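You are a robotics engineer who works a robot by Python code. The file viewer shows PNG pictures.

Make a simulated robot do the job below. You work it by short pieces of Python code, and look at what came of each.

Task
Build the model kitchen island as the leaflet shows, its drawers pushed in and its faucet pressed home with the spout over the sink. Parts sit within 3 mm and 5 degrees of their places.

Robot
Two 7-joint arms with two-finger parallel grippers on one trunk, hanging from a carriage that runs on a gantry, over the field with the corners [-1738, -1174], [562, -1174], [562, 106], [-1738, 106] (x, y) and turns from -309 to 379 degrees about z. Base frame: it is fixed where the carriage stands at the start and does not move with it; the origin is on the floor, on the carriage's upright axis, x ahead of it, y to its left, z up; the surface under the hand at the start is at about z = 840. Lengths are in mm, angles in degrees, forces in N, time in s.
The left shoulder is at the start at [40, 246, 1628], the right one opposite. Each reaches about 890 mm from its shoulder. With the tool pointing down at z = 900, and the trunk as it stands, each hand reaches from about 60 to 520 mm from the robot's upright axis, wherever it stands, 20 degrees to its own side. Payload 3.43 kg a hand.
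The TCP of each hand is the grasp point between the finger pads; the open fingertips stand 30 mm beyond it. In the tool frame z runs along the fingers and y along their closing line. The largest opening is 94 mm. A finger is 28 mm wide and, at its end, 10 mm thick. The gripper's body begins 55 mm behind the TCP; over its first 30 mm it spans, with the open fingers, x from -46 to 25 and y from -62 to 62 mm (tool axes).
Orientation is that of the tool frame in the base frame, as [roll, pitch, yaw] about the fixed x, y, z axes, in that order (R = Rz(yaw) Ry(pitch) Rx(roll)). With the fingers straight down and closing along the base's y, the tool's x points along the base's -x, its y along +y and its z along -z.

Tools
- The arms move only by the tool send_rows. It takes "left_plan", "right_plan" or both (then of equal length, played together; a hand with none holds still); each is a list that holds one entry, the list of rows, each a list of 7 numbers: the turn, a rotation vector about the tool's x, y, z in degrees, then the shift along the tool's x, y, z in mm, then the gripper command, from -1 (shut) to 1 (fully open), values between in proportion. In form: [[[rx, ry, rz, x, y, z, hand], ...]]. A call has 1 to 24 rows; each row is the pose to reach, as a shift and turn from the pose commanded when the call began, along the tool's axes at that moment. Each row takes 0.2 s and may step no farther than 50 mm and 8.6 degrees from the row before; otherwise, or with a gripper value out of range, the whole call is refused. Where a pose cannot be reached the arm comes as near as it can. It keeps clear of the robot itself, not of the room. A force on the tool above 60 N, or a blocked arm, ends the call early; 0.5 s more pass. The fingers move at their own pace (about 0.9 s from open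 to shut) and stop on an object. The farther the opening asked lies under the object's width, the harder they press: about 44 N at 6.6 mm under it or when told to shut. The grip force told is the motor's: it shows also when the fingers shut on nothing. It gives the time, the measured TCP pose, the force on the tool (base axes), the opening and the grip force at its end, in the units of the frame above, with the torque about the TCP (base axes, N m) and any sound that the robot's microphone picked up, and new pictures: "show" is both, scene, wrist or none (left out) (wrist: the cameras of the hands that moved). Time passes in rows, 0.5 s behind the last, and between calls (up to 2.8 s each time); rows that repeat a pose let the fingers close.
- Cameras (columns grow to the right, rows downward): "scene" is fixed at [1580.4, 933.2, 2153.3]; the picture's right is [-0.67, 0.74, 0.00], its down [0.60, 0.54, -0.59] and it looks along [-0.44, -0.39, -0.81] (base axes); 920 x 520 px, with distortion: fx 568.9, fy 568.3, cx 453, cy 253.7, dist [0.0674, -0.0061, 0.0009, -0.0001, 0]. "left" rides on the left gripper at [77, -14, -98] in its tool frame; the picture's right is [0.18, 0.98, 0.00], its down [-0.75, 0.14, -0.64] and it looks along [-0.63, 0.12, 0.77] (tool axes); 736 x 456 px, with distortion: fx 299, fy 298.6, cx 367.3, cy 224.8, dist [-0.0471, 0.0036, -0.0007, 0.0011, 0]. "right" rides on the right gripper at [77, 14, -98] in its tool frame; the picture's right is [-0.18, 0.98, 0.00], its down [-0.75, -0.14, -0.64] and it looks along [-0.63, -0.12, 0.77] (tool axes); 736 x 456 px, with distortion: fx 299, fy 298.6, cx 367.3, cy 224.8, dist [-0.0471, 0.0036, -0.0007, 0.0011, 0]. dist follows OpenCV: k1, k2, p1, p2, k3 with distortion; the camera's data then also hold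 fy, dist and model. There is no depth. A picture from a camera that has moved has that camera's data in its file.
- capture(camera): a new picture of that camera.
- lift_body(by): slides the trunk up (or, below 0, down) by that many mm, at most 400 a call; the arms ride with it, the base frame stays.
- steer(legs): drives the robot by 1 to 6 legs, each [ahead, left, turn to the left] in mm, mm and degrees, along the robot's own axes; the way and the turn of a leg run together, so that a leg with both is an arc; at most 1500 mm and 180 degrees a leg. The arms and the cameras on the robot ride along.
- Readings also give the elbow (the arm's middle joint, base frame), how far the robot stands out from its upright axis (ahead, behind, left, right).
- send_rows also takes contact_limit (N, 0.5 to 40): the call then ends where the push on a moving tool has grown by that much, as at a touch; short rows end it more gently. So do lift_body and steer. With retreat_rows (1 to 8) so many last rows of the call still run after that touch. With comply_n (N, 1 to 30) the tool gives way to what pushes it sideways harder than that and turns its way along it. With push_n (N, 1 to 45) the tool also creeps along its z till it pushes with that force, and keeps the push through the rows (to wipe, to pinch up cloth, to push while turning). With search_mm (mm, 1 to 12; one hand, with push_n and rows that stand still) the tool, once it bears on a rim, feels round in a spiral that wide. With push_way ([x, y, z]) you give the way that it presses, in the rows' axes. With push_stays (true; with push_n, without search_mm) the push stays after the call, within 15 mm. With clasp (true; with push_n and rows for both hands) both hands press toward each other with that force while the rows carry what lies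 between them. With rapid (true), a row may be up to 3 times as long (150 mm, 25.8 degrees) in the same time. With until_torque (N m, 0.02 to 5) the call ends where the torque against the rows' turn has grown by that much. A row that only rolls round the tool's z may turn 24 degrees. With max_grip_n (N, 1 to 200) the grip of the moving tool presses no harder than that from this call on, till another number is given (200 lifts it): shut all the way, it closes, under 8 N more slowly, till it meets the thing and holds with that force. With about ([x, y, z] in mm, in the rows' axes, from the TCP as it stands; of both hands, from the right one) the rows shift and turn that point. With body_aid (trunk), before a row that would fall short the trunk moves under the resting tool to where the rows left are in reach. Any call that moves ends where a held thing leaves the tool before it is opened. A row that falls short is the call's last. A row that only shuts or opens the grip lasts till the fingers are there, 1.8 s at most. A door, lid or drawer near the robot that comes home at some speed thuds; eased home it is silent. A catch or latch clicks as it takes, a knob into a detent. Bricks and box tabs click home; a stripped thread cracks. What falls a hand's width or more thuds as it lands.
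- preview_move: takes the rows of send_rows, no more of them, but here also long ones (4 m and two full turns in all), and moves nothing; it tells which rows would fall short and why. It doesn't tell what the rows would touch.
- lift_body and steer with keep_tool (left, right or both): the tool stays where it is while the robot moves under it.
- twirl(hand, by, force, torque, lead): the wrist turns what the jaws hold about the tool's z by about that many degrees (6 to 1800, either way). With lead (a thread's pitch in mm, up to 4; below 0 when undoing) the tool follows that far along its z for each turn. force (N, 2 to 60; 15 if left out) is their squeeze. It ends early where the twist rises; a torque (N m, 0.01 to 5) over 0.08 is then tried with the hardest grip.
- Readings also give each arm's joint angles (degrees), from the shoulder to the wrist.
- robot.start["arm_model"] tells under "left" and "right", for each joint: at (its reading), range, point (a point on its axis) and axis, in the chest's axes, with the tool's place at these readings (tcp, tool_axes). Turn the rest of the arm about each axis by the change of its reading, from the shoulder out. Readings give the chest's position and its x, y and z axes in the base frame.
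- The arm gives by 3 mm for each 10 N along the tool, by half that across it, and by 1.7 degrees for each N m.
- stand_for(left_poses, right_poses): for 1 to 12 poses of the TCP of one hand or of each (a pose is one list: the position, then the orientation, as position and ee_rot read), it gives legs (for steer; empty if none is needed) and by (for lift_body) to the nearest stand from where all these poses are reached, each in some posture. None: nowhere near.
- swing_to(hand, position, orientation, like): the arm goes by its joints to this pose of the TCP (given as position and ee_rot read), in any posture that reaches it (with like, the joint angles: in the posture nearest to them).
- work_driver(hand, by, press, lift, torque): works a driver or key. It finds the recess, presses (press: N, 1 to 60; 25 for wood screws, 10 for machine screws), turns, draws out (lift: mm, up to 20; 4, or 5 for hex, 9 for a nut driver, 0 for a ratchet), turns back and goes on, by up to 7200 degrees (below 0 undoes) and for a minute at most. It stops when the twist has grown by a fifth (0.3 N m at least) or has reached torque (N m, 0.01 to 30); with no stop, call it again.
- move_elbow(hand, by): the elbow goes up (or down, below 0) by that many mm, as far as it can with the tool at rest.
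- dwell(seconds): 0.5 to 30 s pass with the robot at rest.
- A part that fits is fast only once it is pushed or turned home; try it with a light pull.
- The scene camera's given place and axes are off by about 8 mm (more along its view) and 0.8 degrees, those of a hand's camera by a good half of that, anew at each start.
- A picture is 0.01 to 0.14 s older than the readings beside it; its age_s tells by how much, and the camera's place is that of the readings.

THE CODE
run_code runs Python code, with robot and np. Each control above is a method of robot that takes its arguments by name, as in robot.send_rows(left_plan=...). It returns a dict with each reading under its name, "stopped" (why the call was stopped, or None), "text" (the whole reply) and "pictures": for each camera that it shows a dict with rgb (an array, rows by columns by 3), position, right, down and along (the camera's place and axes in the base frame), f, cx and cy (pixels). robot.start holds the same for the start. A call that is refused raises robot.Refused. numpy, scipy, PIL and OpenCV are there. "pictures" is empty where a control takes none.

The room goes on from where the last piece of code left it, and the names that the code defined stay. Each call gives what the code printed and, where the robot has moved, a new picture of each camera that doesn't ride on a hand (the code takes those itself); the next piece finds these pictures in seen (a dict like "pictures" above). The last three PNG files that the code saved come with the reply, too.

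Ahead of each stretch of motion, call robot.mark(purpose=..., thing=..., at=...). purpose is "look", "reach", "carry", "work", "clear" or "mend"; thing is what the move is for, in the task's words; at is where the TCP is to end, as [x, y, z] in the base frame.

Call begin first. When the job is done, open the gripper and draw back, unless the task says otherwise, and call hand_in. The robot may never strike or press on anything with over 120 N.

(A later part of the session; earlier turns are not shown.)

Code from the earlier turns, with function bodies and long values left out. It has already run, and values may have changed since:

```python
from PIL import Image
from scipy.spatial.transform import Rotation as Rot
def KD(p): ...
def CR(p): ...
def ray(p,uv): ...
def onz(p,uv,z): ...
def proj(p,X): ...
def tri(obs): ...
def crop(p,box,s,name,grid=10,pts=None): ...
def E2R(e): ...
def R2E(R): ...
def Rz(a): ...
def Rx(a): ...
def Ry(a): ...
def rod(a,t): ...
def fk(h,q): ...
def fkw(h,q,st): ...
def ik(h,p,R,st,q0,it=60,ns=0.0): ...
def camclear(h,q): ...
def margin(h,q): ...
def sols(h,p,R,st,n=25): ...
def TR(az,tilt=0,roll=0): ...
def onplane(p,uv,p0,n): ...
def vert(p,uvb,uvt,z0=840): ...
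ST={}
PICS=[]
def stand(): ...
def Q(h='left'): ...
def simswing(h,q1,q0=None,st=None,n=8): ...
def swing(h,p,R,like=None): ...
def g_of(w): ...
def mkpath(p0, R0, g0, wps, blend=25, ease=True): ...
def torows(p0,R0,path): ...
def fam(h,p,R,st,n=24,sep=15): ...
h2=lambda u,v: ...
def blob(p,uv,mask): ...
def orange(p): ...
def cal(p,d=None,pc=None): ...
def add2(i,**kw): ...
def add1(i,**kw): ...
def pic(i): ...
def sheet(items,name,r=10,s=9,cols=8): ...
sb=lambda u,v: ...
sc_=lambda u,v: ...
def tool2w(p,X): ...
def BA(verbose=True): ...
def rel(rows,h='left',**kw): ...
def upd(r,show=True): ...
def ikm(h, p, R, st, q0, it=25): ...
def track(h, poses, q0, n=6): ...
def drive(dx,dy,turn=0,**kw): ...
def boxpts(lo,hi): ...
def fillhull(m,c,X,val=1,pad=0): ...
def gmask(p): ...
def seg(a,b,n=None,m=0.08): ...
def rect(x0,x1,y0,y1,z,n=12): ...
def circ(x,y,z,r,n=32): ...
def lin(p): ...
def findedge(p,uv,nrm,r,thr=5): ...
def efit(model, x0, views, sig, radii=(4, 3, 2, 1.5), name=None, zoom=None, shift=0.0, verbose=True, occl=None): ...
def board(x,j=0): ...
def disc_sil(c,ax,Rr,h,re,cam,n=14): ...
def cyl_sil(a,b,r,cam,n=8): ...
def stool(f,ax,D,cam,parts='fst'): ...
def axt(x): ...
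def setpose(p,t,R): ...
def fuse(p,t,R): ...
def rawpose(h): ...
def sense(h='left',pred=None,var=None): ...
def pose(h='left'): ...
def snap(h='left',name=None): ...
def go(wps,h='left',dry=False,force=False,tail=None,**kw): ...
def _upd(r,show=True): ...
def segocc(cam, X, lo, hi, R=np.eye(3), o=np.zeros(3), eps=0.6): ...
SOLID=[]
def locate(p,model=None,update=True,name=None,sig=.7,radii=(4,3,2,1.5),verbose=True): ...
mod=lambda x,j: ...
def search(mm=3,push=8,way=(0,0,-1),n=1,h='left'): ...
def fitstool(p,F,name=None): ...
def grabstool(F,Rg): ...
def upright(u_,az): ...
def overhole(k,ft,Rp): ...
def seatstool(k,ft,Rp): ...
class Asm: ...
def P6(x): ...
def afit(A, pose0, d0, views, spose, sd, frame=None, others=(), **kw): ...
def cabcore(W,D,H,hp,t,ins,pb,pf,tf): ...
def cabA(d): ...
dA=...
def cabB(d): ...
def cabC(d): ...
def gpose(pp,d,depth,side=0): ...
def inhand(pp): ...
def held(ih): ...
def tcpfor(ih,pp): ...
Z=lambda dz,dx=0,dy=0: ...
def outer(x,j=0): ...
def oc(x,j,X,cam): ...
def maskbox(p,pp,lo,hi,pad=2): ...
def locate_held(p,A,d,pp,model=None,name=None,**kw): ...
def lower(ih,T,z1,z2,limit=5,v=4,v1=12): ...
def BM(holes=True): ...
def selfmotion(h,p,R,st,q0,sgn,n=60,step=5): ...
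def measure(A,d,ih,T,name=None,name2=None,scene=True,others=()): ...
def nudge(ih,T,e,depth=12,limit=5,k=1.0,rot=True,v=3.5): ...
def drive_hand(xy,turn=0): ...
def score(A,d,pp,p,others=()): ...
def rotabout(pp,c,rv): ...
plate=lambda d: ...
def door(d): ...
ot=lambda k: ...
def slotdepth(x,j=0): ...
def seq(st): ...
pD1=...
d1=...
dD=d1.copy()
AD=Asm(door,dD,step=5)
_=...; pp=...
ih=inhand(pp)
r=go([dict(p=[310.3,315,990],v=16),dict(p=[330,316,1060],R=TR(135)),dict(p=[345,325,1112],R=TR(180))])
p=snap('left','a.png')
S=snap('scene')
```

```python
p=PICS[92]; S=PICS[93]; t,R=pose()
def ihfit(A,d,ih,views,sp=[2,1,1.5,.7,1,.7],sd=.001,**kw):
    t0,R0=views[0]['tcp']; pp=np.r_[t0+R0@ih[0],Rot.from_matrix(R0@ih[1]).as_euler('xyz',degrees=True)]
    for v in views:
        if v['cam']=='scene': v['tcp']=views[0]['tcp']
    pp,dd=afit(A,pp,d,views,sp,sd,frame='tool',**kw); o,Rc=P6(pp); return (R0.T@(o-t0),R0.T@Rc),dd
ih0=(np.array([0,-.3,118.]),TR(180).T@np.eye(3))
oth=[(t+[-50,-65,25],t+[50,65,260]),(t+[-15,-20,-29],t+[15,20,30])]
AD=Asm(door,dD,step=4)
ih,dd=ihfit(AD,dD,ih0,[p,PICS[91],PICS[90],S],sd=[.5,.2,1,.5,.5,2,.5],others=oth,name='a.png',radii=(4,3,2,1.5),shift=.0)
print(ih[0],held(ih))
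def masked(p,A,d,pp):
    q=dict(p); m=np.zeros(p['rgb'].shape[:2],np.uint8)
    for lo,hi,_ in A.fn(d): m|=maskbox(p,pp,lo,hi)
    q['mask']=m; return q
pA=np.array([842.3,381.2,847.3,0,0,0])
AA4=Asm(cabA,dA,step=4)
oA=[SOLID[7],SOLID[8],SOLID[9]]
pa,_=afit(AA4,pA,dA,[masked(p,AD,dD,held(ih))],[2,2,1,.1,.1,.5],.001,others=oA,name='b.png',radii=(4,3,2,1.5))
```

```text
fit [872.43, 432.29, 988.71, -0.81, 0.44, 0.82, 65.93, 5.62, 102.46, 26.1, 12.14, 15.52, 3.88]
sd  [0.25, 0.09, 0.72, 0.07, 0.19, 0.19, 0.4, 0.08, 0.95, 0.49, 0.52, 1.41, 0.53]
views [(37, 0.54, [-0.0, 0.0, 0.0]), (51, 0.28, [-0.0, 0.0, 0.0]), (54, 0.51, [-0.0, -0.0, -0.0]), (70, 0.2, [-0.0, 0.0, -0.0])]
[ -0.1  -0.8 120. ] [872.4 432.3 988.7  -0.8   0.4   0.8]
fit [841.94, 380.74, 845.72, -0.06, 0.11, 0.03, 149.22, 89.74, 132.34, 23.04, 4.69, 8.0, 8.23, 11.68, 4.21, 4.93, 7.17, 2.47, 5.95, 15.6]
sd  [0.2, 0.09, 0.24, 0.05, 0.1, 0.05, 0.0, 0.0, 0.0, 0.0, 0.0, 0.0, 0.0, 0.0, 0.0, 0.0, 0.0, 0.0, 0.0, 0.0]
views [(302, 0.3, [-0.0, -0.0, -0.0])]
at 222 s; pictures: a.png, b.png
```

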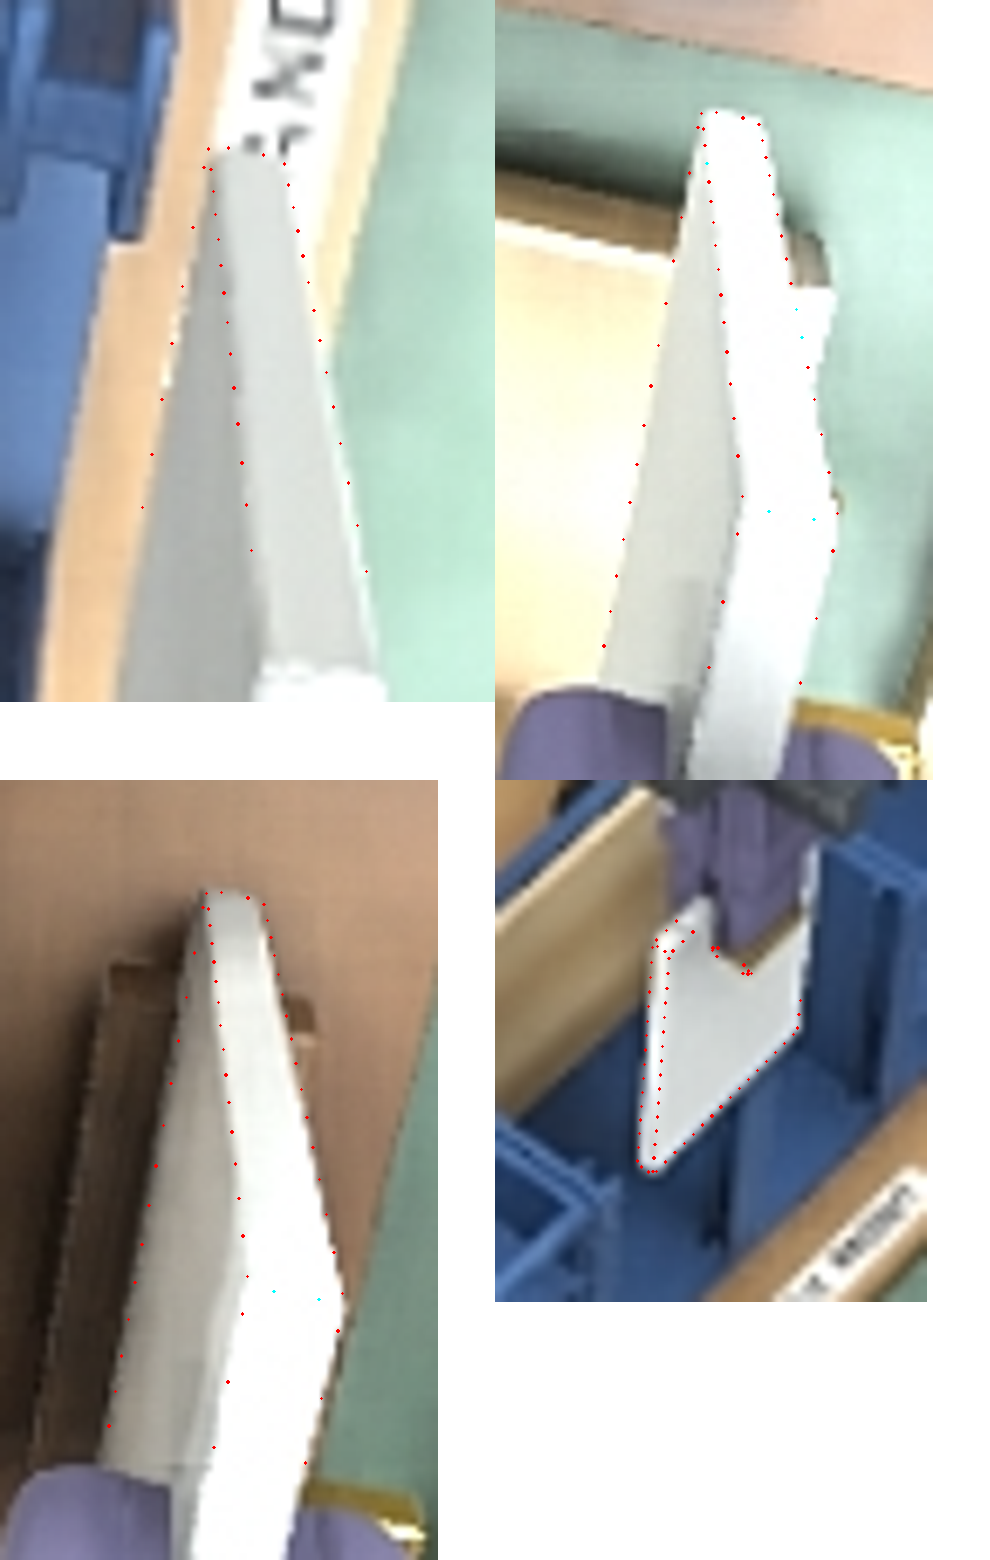

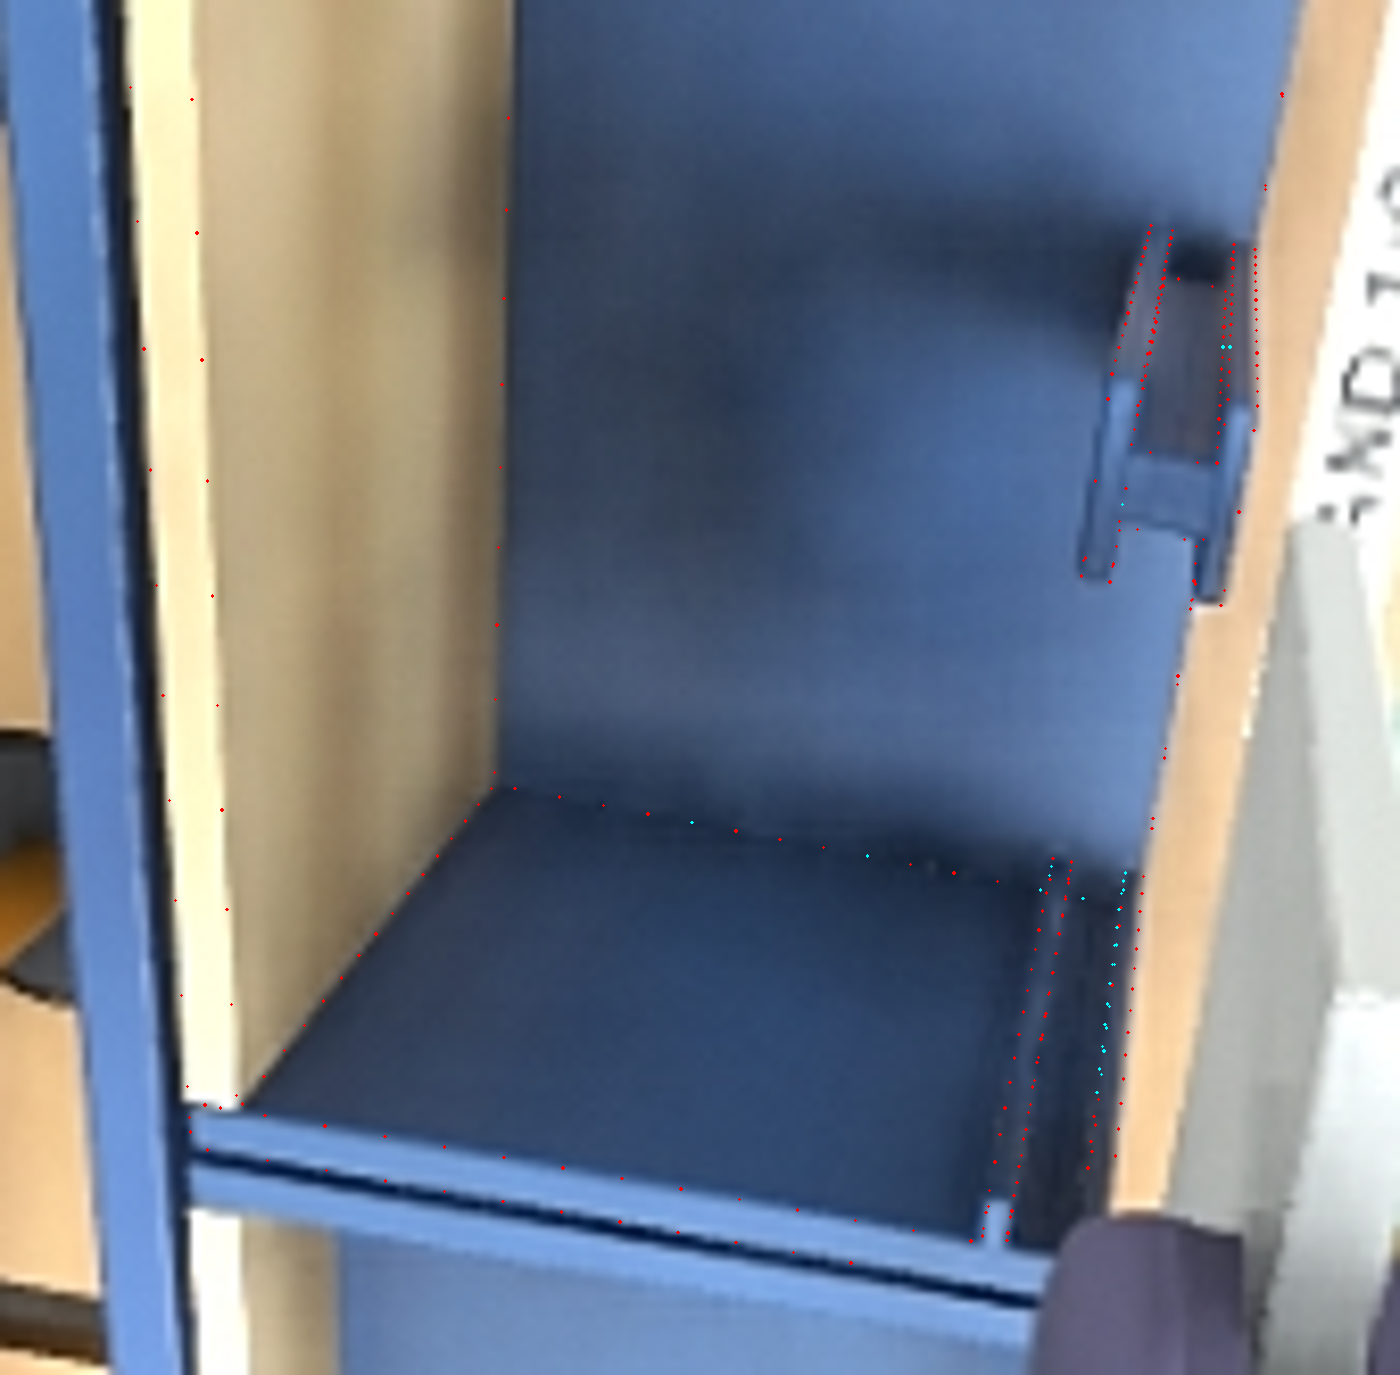

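```python
dD=np.array([65.7,5.7,102.5,26,12,13.5,3.5]); 
def doorT(pa,side):
    o,Rc=P6(pa); W,D,H,hp,t_,ins,pb,pf,tf,lip,gw,lt,web,pw=dA
    return np.r_[o+Rc@np.array([side*((W/2-t_)+web/2)/2,D/2-lt-gw/2,H]),0,0,pa[5]]
def doormeas(ih,side,name='a.png',scene=True):
    p=snap('left'); ih,_=ihfit(AD,dD,ih,[p],sp=[.7,.5,.3,.3,.3,.3],radii=(3,2,1.5),verbose=False,others=[((765,410,850),(920,430,979))])
    pa,_=afit(AA4,pA,dA,[masked(p,AD,dD,held(ih))],[2,2,1,.1,.1,.5],.001,others=oA,radii=(4,3,2,1.5),verbose=False)
    T=doorT(pa,side); e=held(ih)-T; print('cab',pa.round(2).tolist(),'door-target',e.round(2).tolist())
    if name: crop(p,(320,20,440,170),8,name,grid=0)
    return ih,T,e
T=doorT(pa,1); print(T)
p1,R1=tcpfor(ih,T+Z(7)); p2,R2=tcpfor(ih,T+Z(2.5))
r=go([dict(p=p1,R=R1,v=7),dict(p=p2,v=4)],contact_limit=4)
ih,T,e=doormeas(ih,1)
S=snap('scene'); crop(S,(450,210,530,300),12,'b.png')
```

```text
[878.6 419.7 977.9   0.    0.    0. ]
t 223.2 stopped: None | L [877.3, 418.3, 1100.0] [179.0, 0.1, -179.8] F [0.3, 0.2, 0.1] w 4.6 44.5 q [-4.4, 63.0, -9.2, 74.4, -68.8, -23.1, 90.9] elb [612.4, 458.7, 1465.5]
   est [ 877.7  418.8 1100.3] err [-0.4 -0.5 -0.2] [0.4 0.1 0.2] T [0.01, -0.01, -0.01]
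pic 94 left
cab [841.64, 381.22, 845.68, 0.09, 0.31, 0.07] door-target [-1.3, 0.32, 2.33, 0.63, 0.15, -0.15]
pic 95 scene
at 223 s; pictures: scene, a.png, b.png
```

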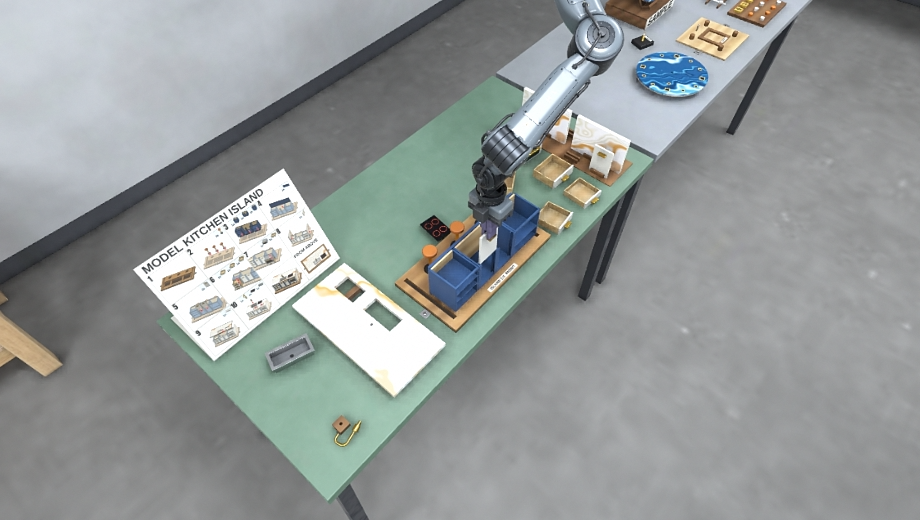

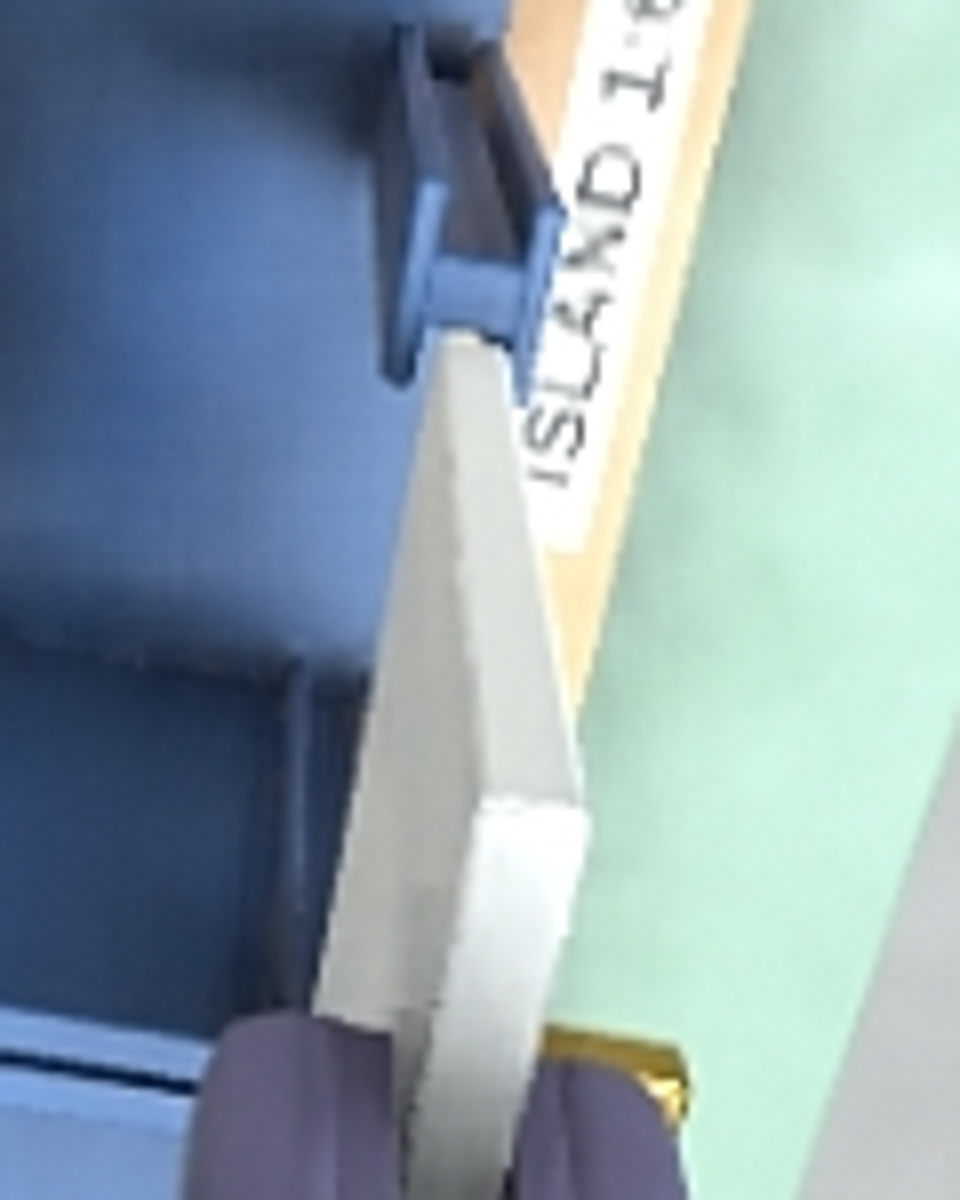

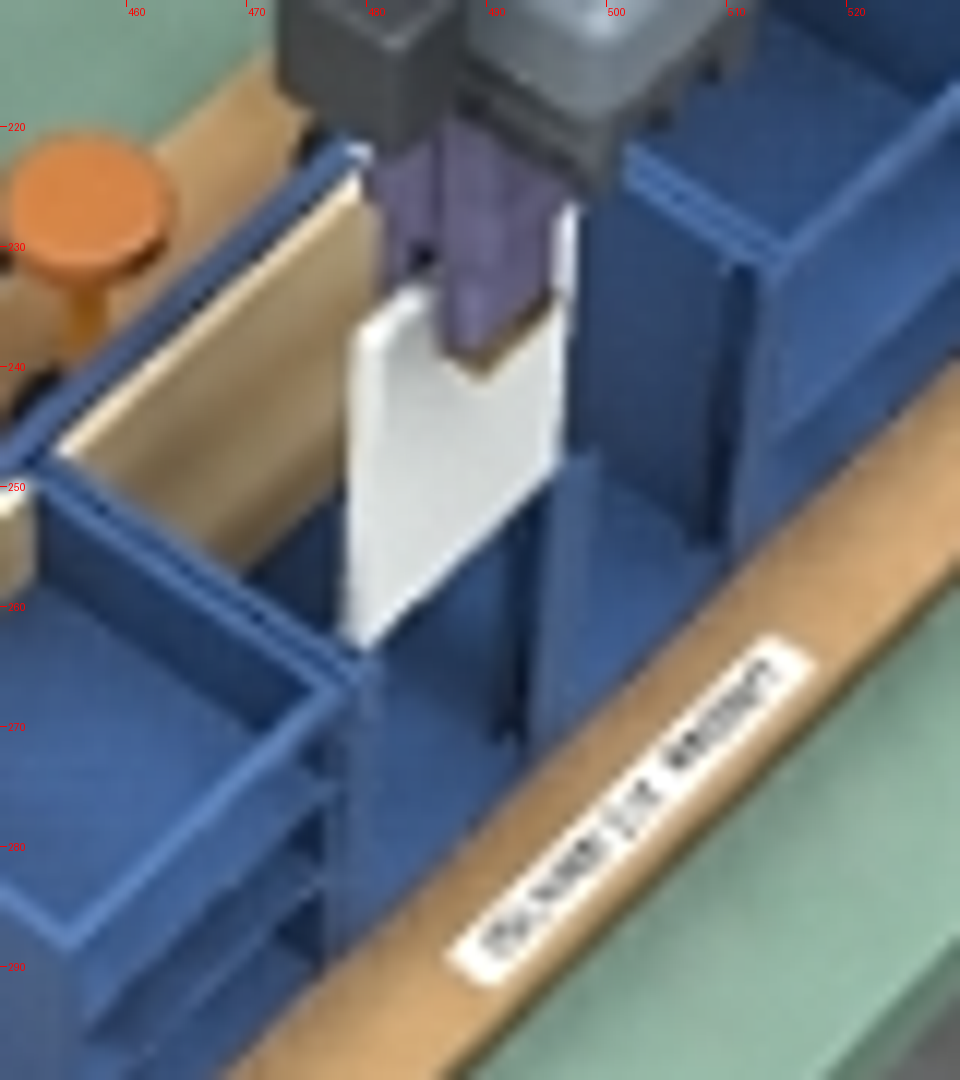

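```python
r,e=nudge(ih,T,[-0.7,0.2],depth=12,limit=4,v=3)
ih,T,e=doormeas(ih,1)
```

```text
t 225.1 stopped: None | L [879.3, 420.8, 1087.7] [180.0, 0.1, -179.7] F [0.7, -0.1, 1.1] w 4.6 43.9 q [-2.7, 61.5, -10.5, 71.0, -67.5, -22.5, 87.9] elb [615.6, 452.1, 1460.0]
   est [ 878.6  420.  1086.5] err [0.5 0.1 0.6] [-0.3  0.2 -0.1] T [-0.07, 0.02, 0.01]
   held-target [-0.43, -0.46, -11.41, -0.32, 0.16, -0.09]
pic 96 left
cab [841.83, 380.54, 845.31, 0.03, 0.15, 0.16] door-target [0.04, 0.11, -11.18, -0.28, 0.06, -0.19]
at 225 s; pictures: scene, a.png
```

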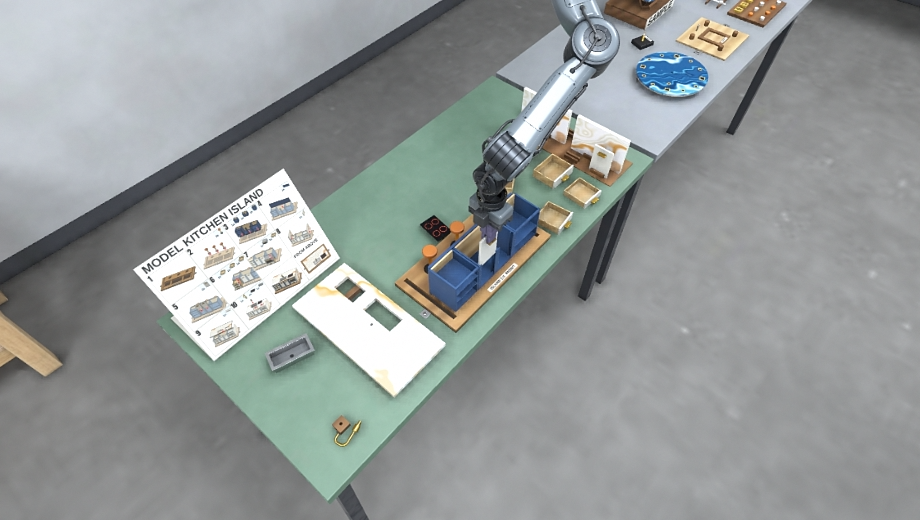

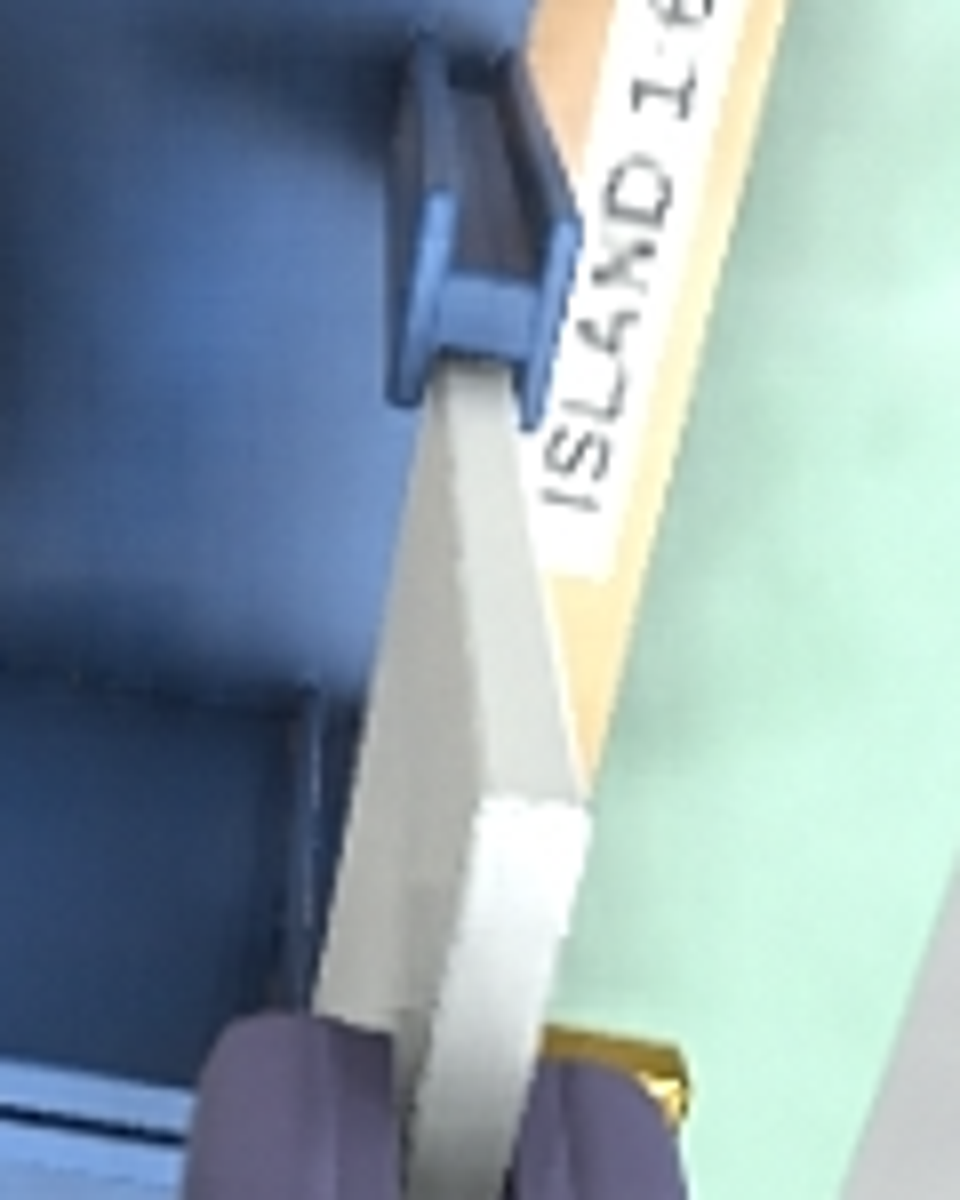

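```python
p2,R2=tcpfor(ih,T+Z(-104.5))
r=go([dict(p=p2,R=R2,v=5)],contact_limit=6)
ih,T,e=doormeas(ih,1,name=None); Image.fromarray(PICS[-1]['rgb']).resize((1472,912),Image.BICUBIC).save('a.png')
```

```text
t 229.7 stopped: None | L [878.4, 419.9, 994.1] [179.9, 0.4, -179.9] F [-1.1, 0.9, 0.9] w 4.6 43.8 q [6.7, 51.1, -19.4, 50.6, -55.9, -22.9, 72.0] elb [631.7, 407.3, 1411.6]
   est [878.3 419.3 993.6] err [-0.1 -0.1  0.4] [-0.2 -0.2 -0.3] T [0.01, 0.12, 0.02]
pic 97 left
cab [842.23, 380.74, 845.65, -0.03, 0.02, -0.13] door-target [0.05, -0.56, -104.49, -0.15, -0.24, -0.01]
at 230 s; pictures: scene, a.png
```

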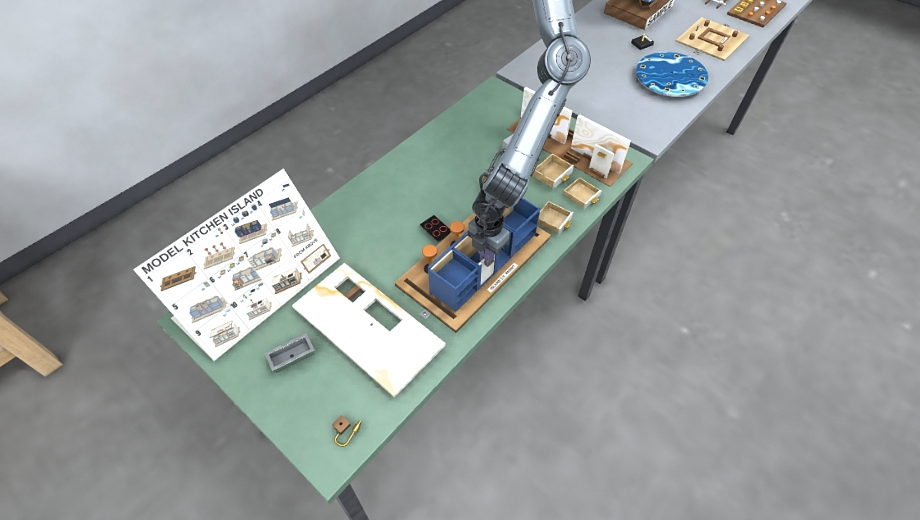

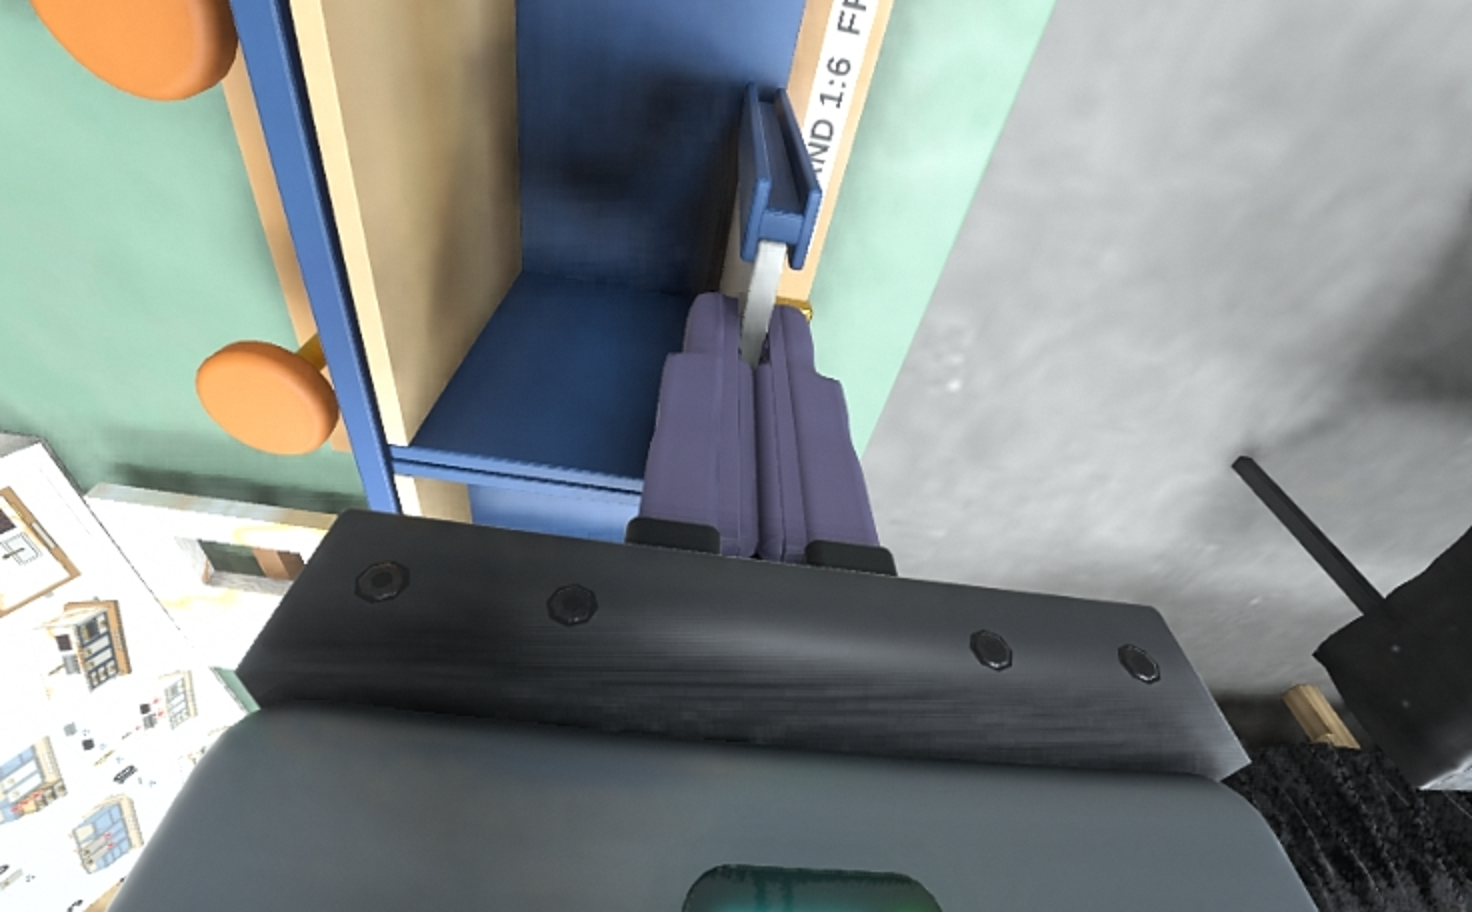

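```python
pA=np.array([842.1,380.8,845.65,0,0,0]); ihD=ih
robot.mark(purpose='clear',thing='door',at=[878,420,1028])
t,R=pose()
r=go([dict(p=t,g=g_of(18),n=1.6),dict(p=t+[0,0,34],g=g_of(24),v=16)])
p=snap('left','b.png')
robot.mark(purpose='reach',thing='door',at=[311,416,964])
drive_hand((318,420))
r=go([dict(p=[311,416,1010],R=TR(110)),dict(p=[311,416,988],R=TR(90),v=10)])
p=snap('left','a.png')
pp,_=afit(AD,[311,416,844,0,0,-90],dD,[p],[2,2,.7,.5,.1,1],.001,others=ot('d2')+[((290,390,845),(330,442,857))],name='c.png',radii=(4,3,2,1.5))
```

```text
t 232.3 stopped: None | L [879.3, 419.4, 1027.6] [179.7, 0.3, -179.8] F [0.3, -0.5, -0.5] w 23.9 0.1 q [3.3, 54.8, -16.3, 58.8, -60.5, -23.9, 78.0] elb [623.9, 423.6, 1427.8]
   est [ 879.1  419.4 1028.1] err [0.8 0.2 0.5] [ 0.2  0.2 -0. ] T [0.01, 0.03, 0.01]
pic 98 left
   new stand [-184.7  -38.5]
t 235.7 stopped: None | L [322.5, 421.1, 1026.7] [179.8, 0.2, 179.5] F [0.0, -0.6, 0.2] w 23.9 0.2 q [3.4, 54.8, -16.3, 58.6, -60.5, -23.9, 77.9] elb [67.7, 424.7, 1427.4]
   stand [-184.   -31.8  -19.9 1628.9]
t 238.8 stopped: None | L [311.3, 415.2, 989.0] [180.0, -0.1, 90.0] F [0.2, 0.0, -0.5] w 23.9 0.0 q [12.9, 57.6, -43.0, 54.6, -50.3, -11.3, -3.5] elb [90.8, 421.3, 1437.0]
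   est [311.5 415.4 988.7] err [ 0.5 -0.6  0.7] [ 0.1 -0.  -0. ] T [-0.02, -0.01, 0.0]
pic 99 left
fit [310.26, 415.79, 843.56, -0.08, 0.01, -90.21, 65.7, 5.7, 102.5, 26.0, 12.0, 13.5, 3.5]
sd  [0.13, 0.23, 0.51, 0.08, 0.09, 0.11, 0.0, 0.0, 0.0, 0.0, 0.0, 0.0, 0.0]
views [(94, 0.27, [-0.0, -0.0, -0.0])]
at 239 s; pictures: scene, b.png, a.png, c.png
```

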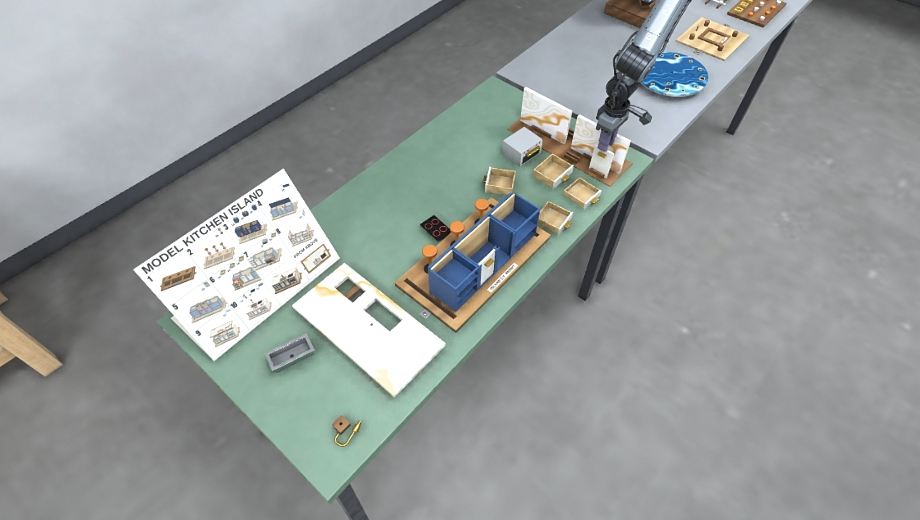

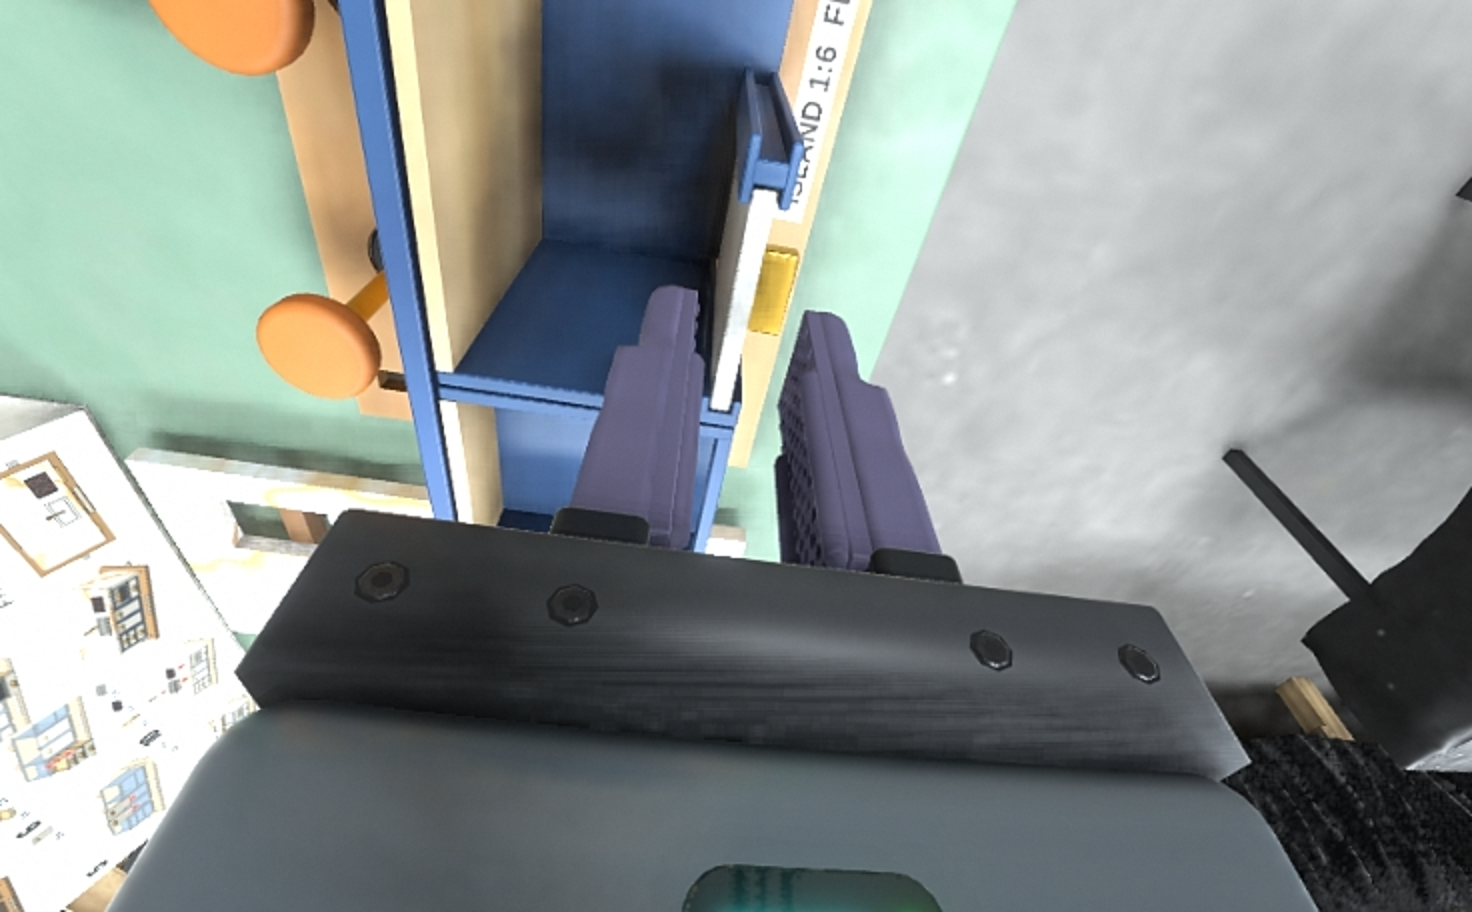

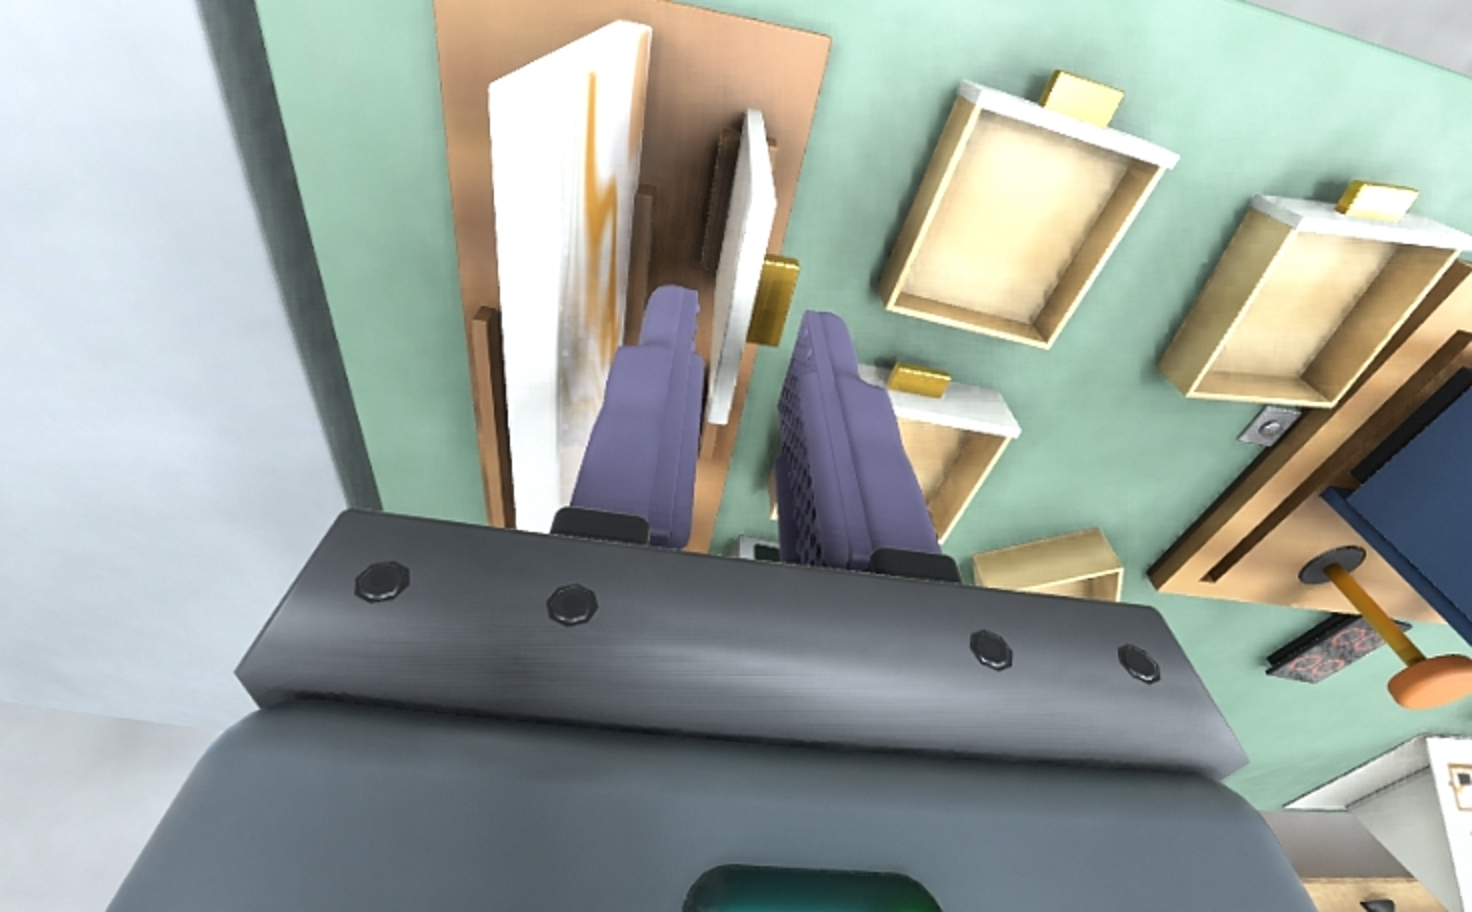

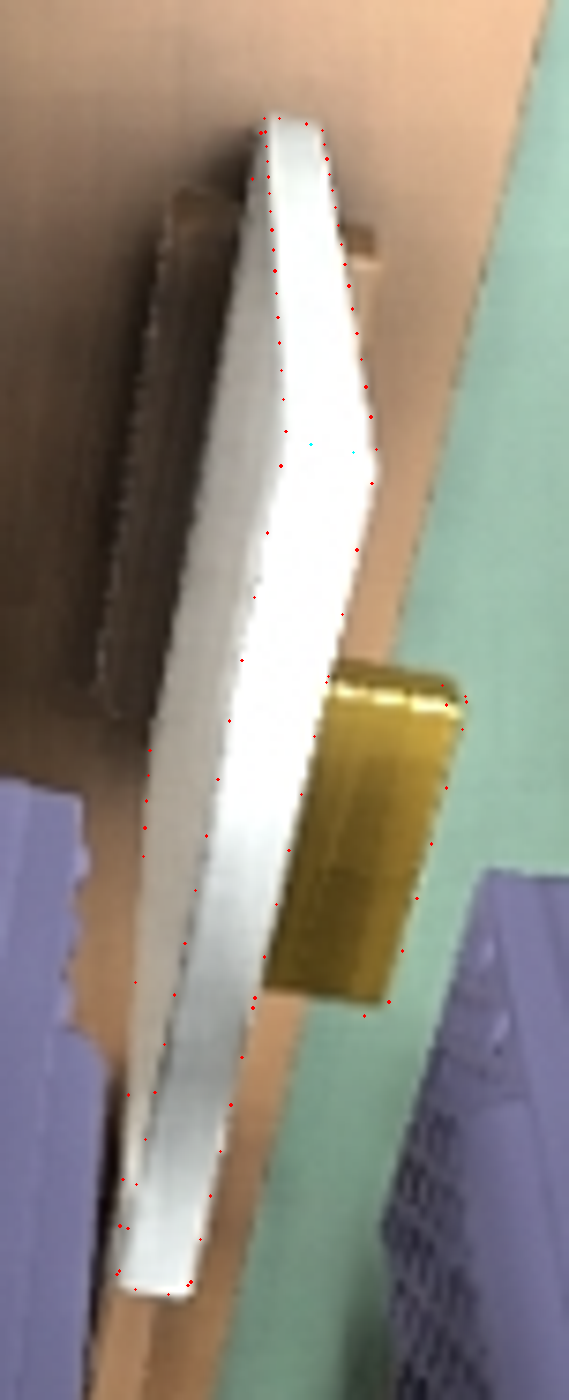

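```python
dD[5]=16; AD=Asm(door,dD,step=4)
r=go([dict(p=[310.0,415.8,964.5],R=TR(89.8),v=10)],contact_limit=6)
assert not r['stopped']
rel([[0,0,0,0,0,0,-1]])
assert 3.5<ST['left_gripper_width']<7
robot.mark(purpose='carry',thing='door',at=[806,420,995])
t,R=pose()
r=go([dict(p=t+[0,0,27],v=16),dict(p=[330,416,1062],R=TR(135)),dict(p=[345,420,1114],R=TR(180))])
assert not r['stopped']
p1=snap('left')
drive_hand((805.8,420))
p=snap('left','a.png'); S=snap('scene'); t,R=pose()
oth=[(t+[-50,-65,25],t+[50,65,260]),(t+[-15,-20,-29],t+[15,20,30])]
ih,dd=ihfit(AD,dD,(np.array([0,-.6,121.5]),ihD[1]),[p,p1,S],sp=[2,1,1,.7,1,.7],others=oth,name='b.png',radii=(4,3,2,1.5))
print(ih[0])
ih,T,e=doormeas(ih,-1,name=None)
```

```text
t 240.3 stopped: None | L [308.7, 413.8, 963.5] [-180.0, 0.1, 90.2] F [-0.6, 0.1, -0.1] w 23.9 0.1 q [15.0, 53.5, -44.8, 47.1, -48.2, -10.0, -7.4] elb [99.2, 400.1, 1424.0]
   est [309.2 414.8 964.2] err [-0.8 -1.  -0.3] [-0.1  0.   0.3] T [-0.03, 0.01, 0.03]
t 241.2 stopped: None | L [308.7, 413.8, 963.4] [-180.0, 0.1, 90.2] F [0.0, 0.1, -0.3] w 4.7 44.1 q [15.0, 53.5, -44.8, 47.1, -48.1, -10.1, -7.4] elb [99.2, 400.1, 1424.0]
    left_mean force : [-0.08, 0.08, -0.09]
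   T [-0.02, 0.0, -0.02]
t 244.8 stopped: None | L [346.8, 421.7, 1115.3] [180.0, 0.1, 179.8] F [0.7, -0.1, -0.7] w 4.7 43.3 q [4.1, 63.6, -14.2, 69.4, -71.3, -21.3, 89.8] elb [77.0, 452.9, 1474.6]
   est [ 347.5  422.3 1115.5] err [2.5 2.3 1.5] [ 0.1 -0.1 -0.2] T [-0.01, 0.0, 0.03]
pic 100 left
   new stand [273.8 -34.1]
t 247.6 stopped: None | L [798.0, 429.9, 1116.1] [179.8, 0.1, -179.7] F [0.2, -0.1, -0.4] w 4.7 44.1 q [3.9, 63.6, -14.2, 69.4, -71.2, -21.2, 89.8] elb [531.7, 458.7, 1473.8]
   stand [ 273.7  -29.   -19.4 1627.6]
pic 101 left
pic 102 scene
fit [798.39, 429.83, 993.24, 0.05, 0.58, 0.03, 65.7, 5.7, 102.5, 26.0, 12.0, 16.0, 3.5]
sd  [0.22, 0.09, 0.4, 0.07, 0.17, 0.17, 0.0, 0.0, 0.0, 0.0, 0.0, 0.0, 0.0]
views [(38, 0.36, [-0.0, 0.0, -0.0]), (56, 0.19, [0.0, -0.0, 0.0]), (78, 0.22, [0.0, -0.0, 0.0])]
[  0.5   0.  122.1]
pic 103 left
cab [842.34, 381.18, 846.71, 0.1, -0.1, -0.11] door-target [-7.65, 9.91, 14.21, 0.1, 0.49, 0.0]
at 248 s; pictures: scene, a.png, b.png
```

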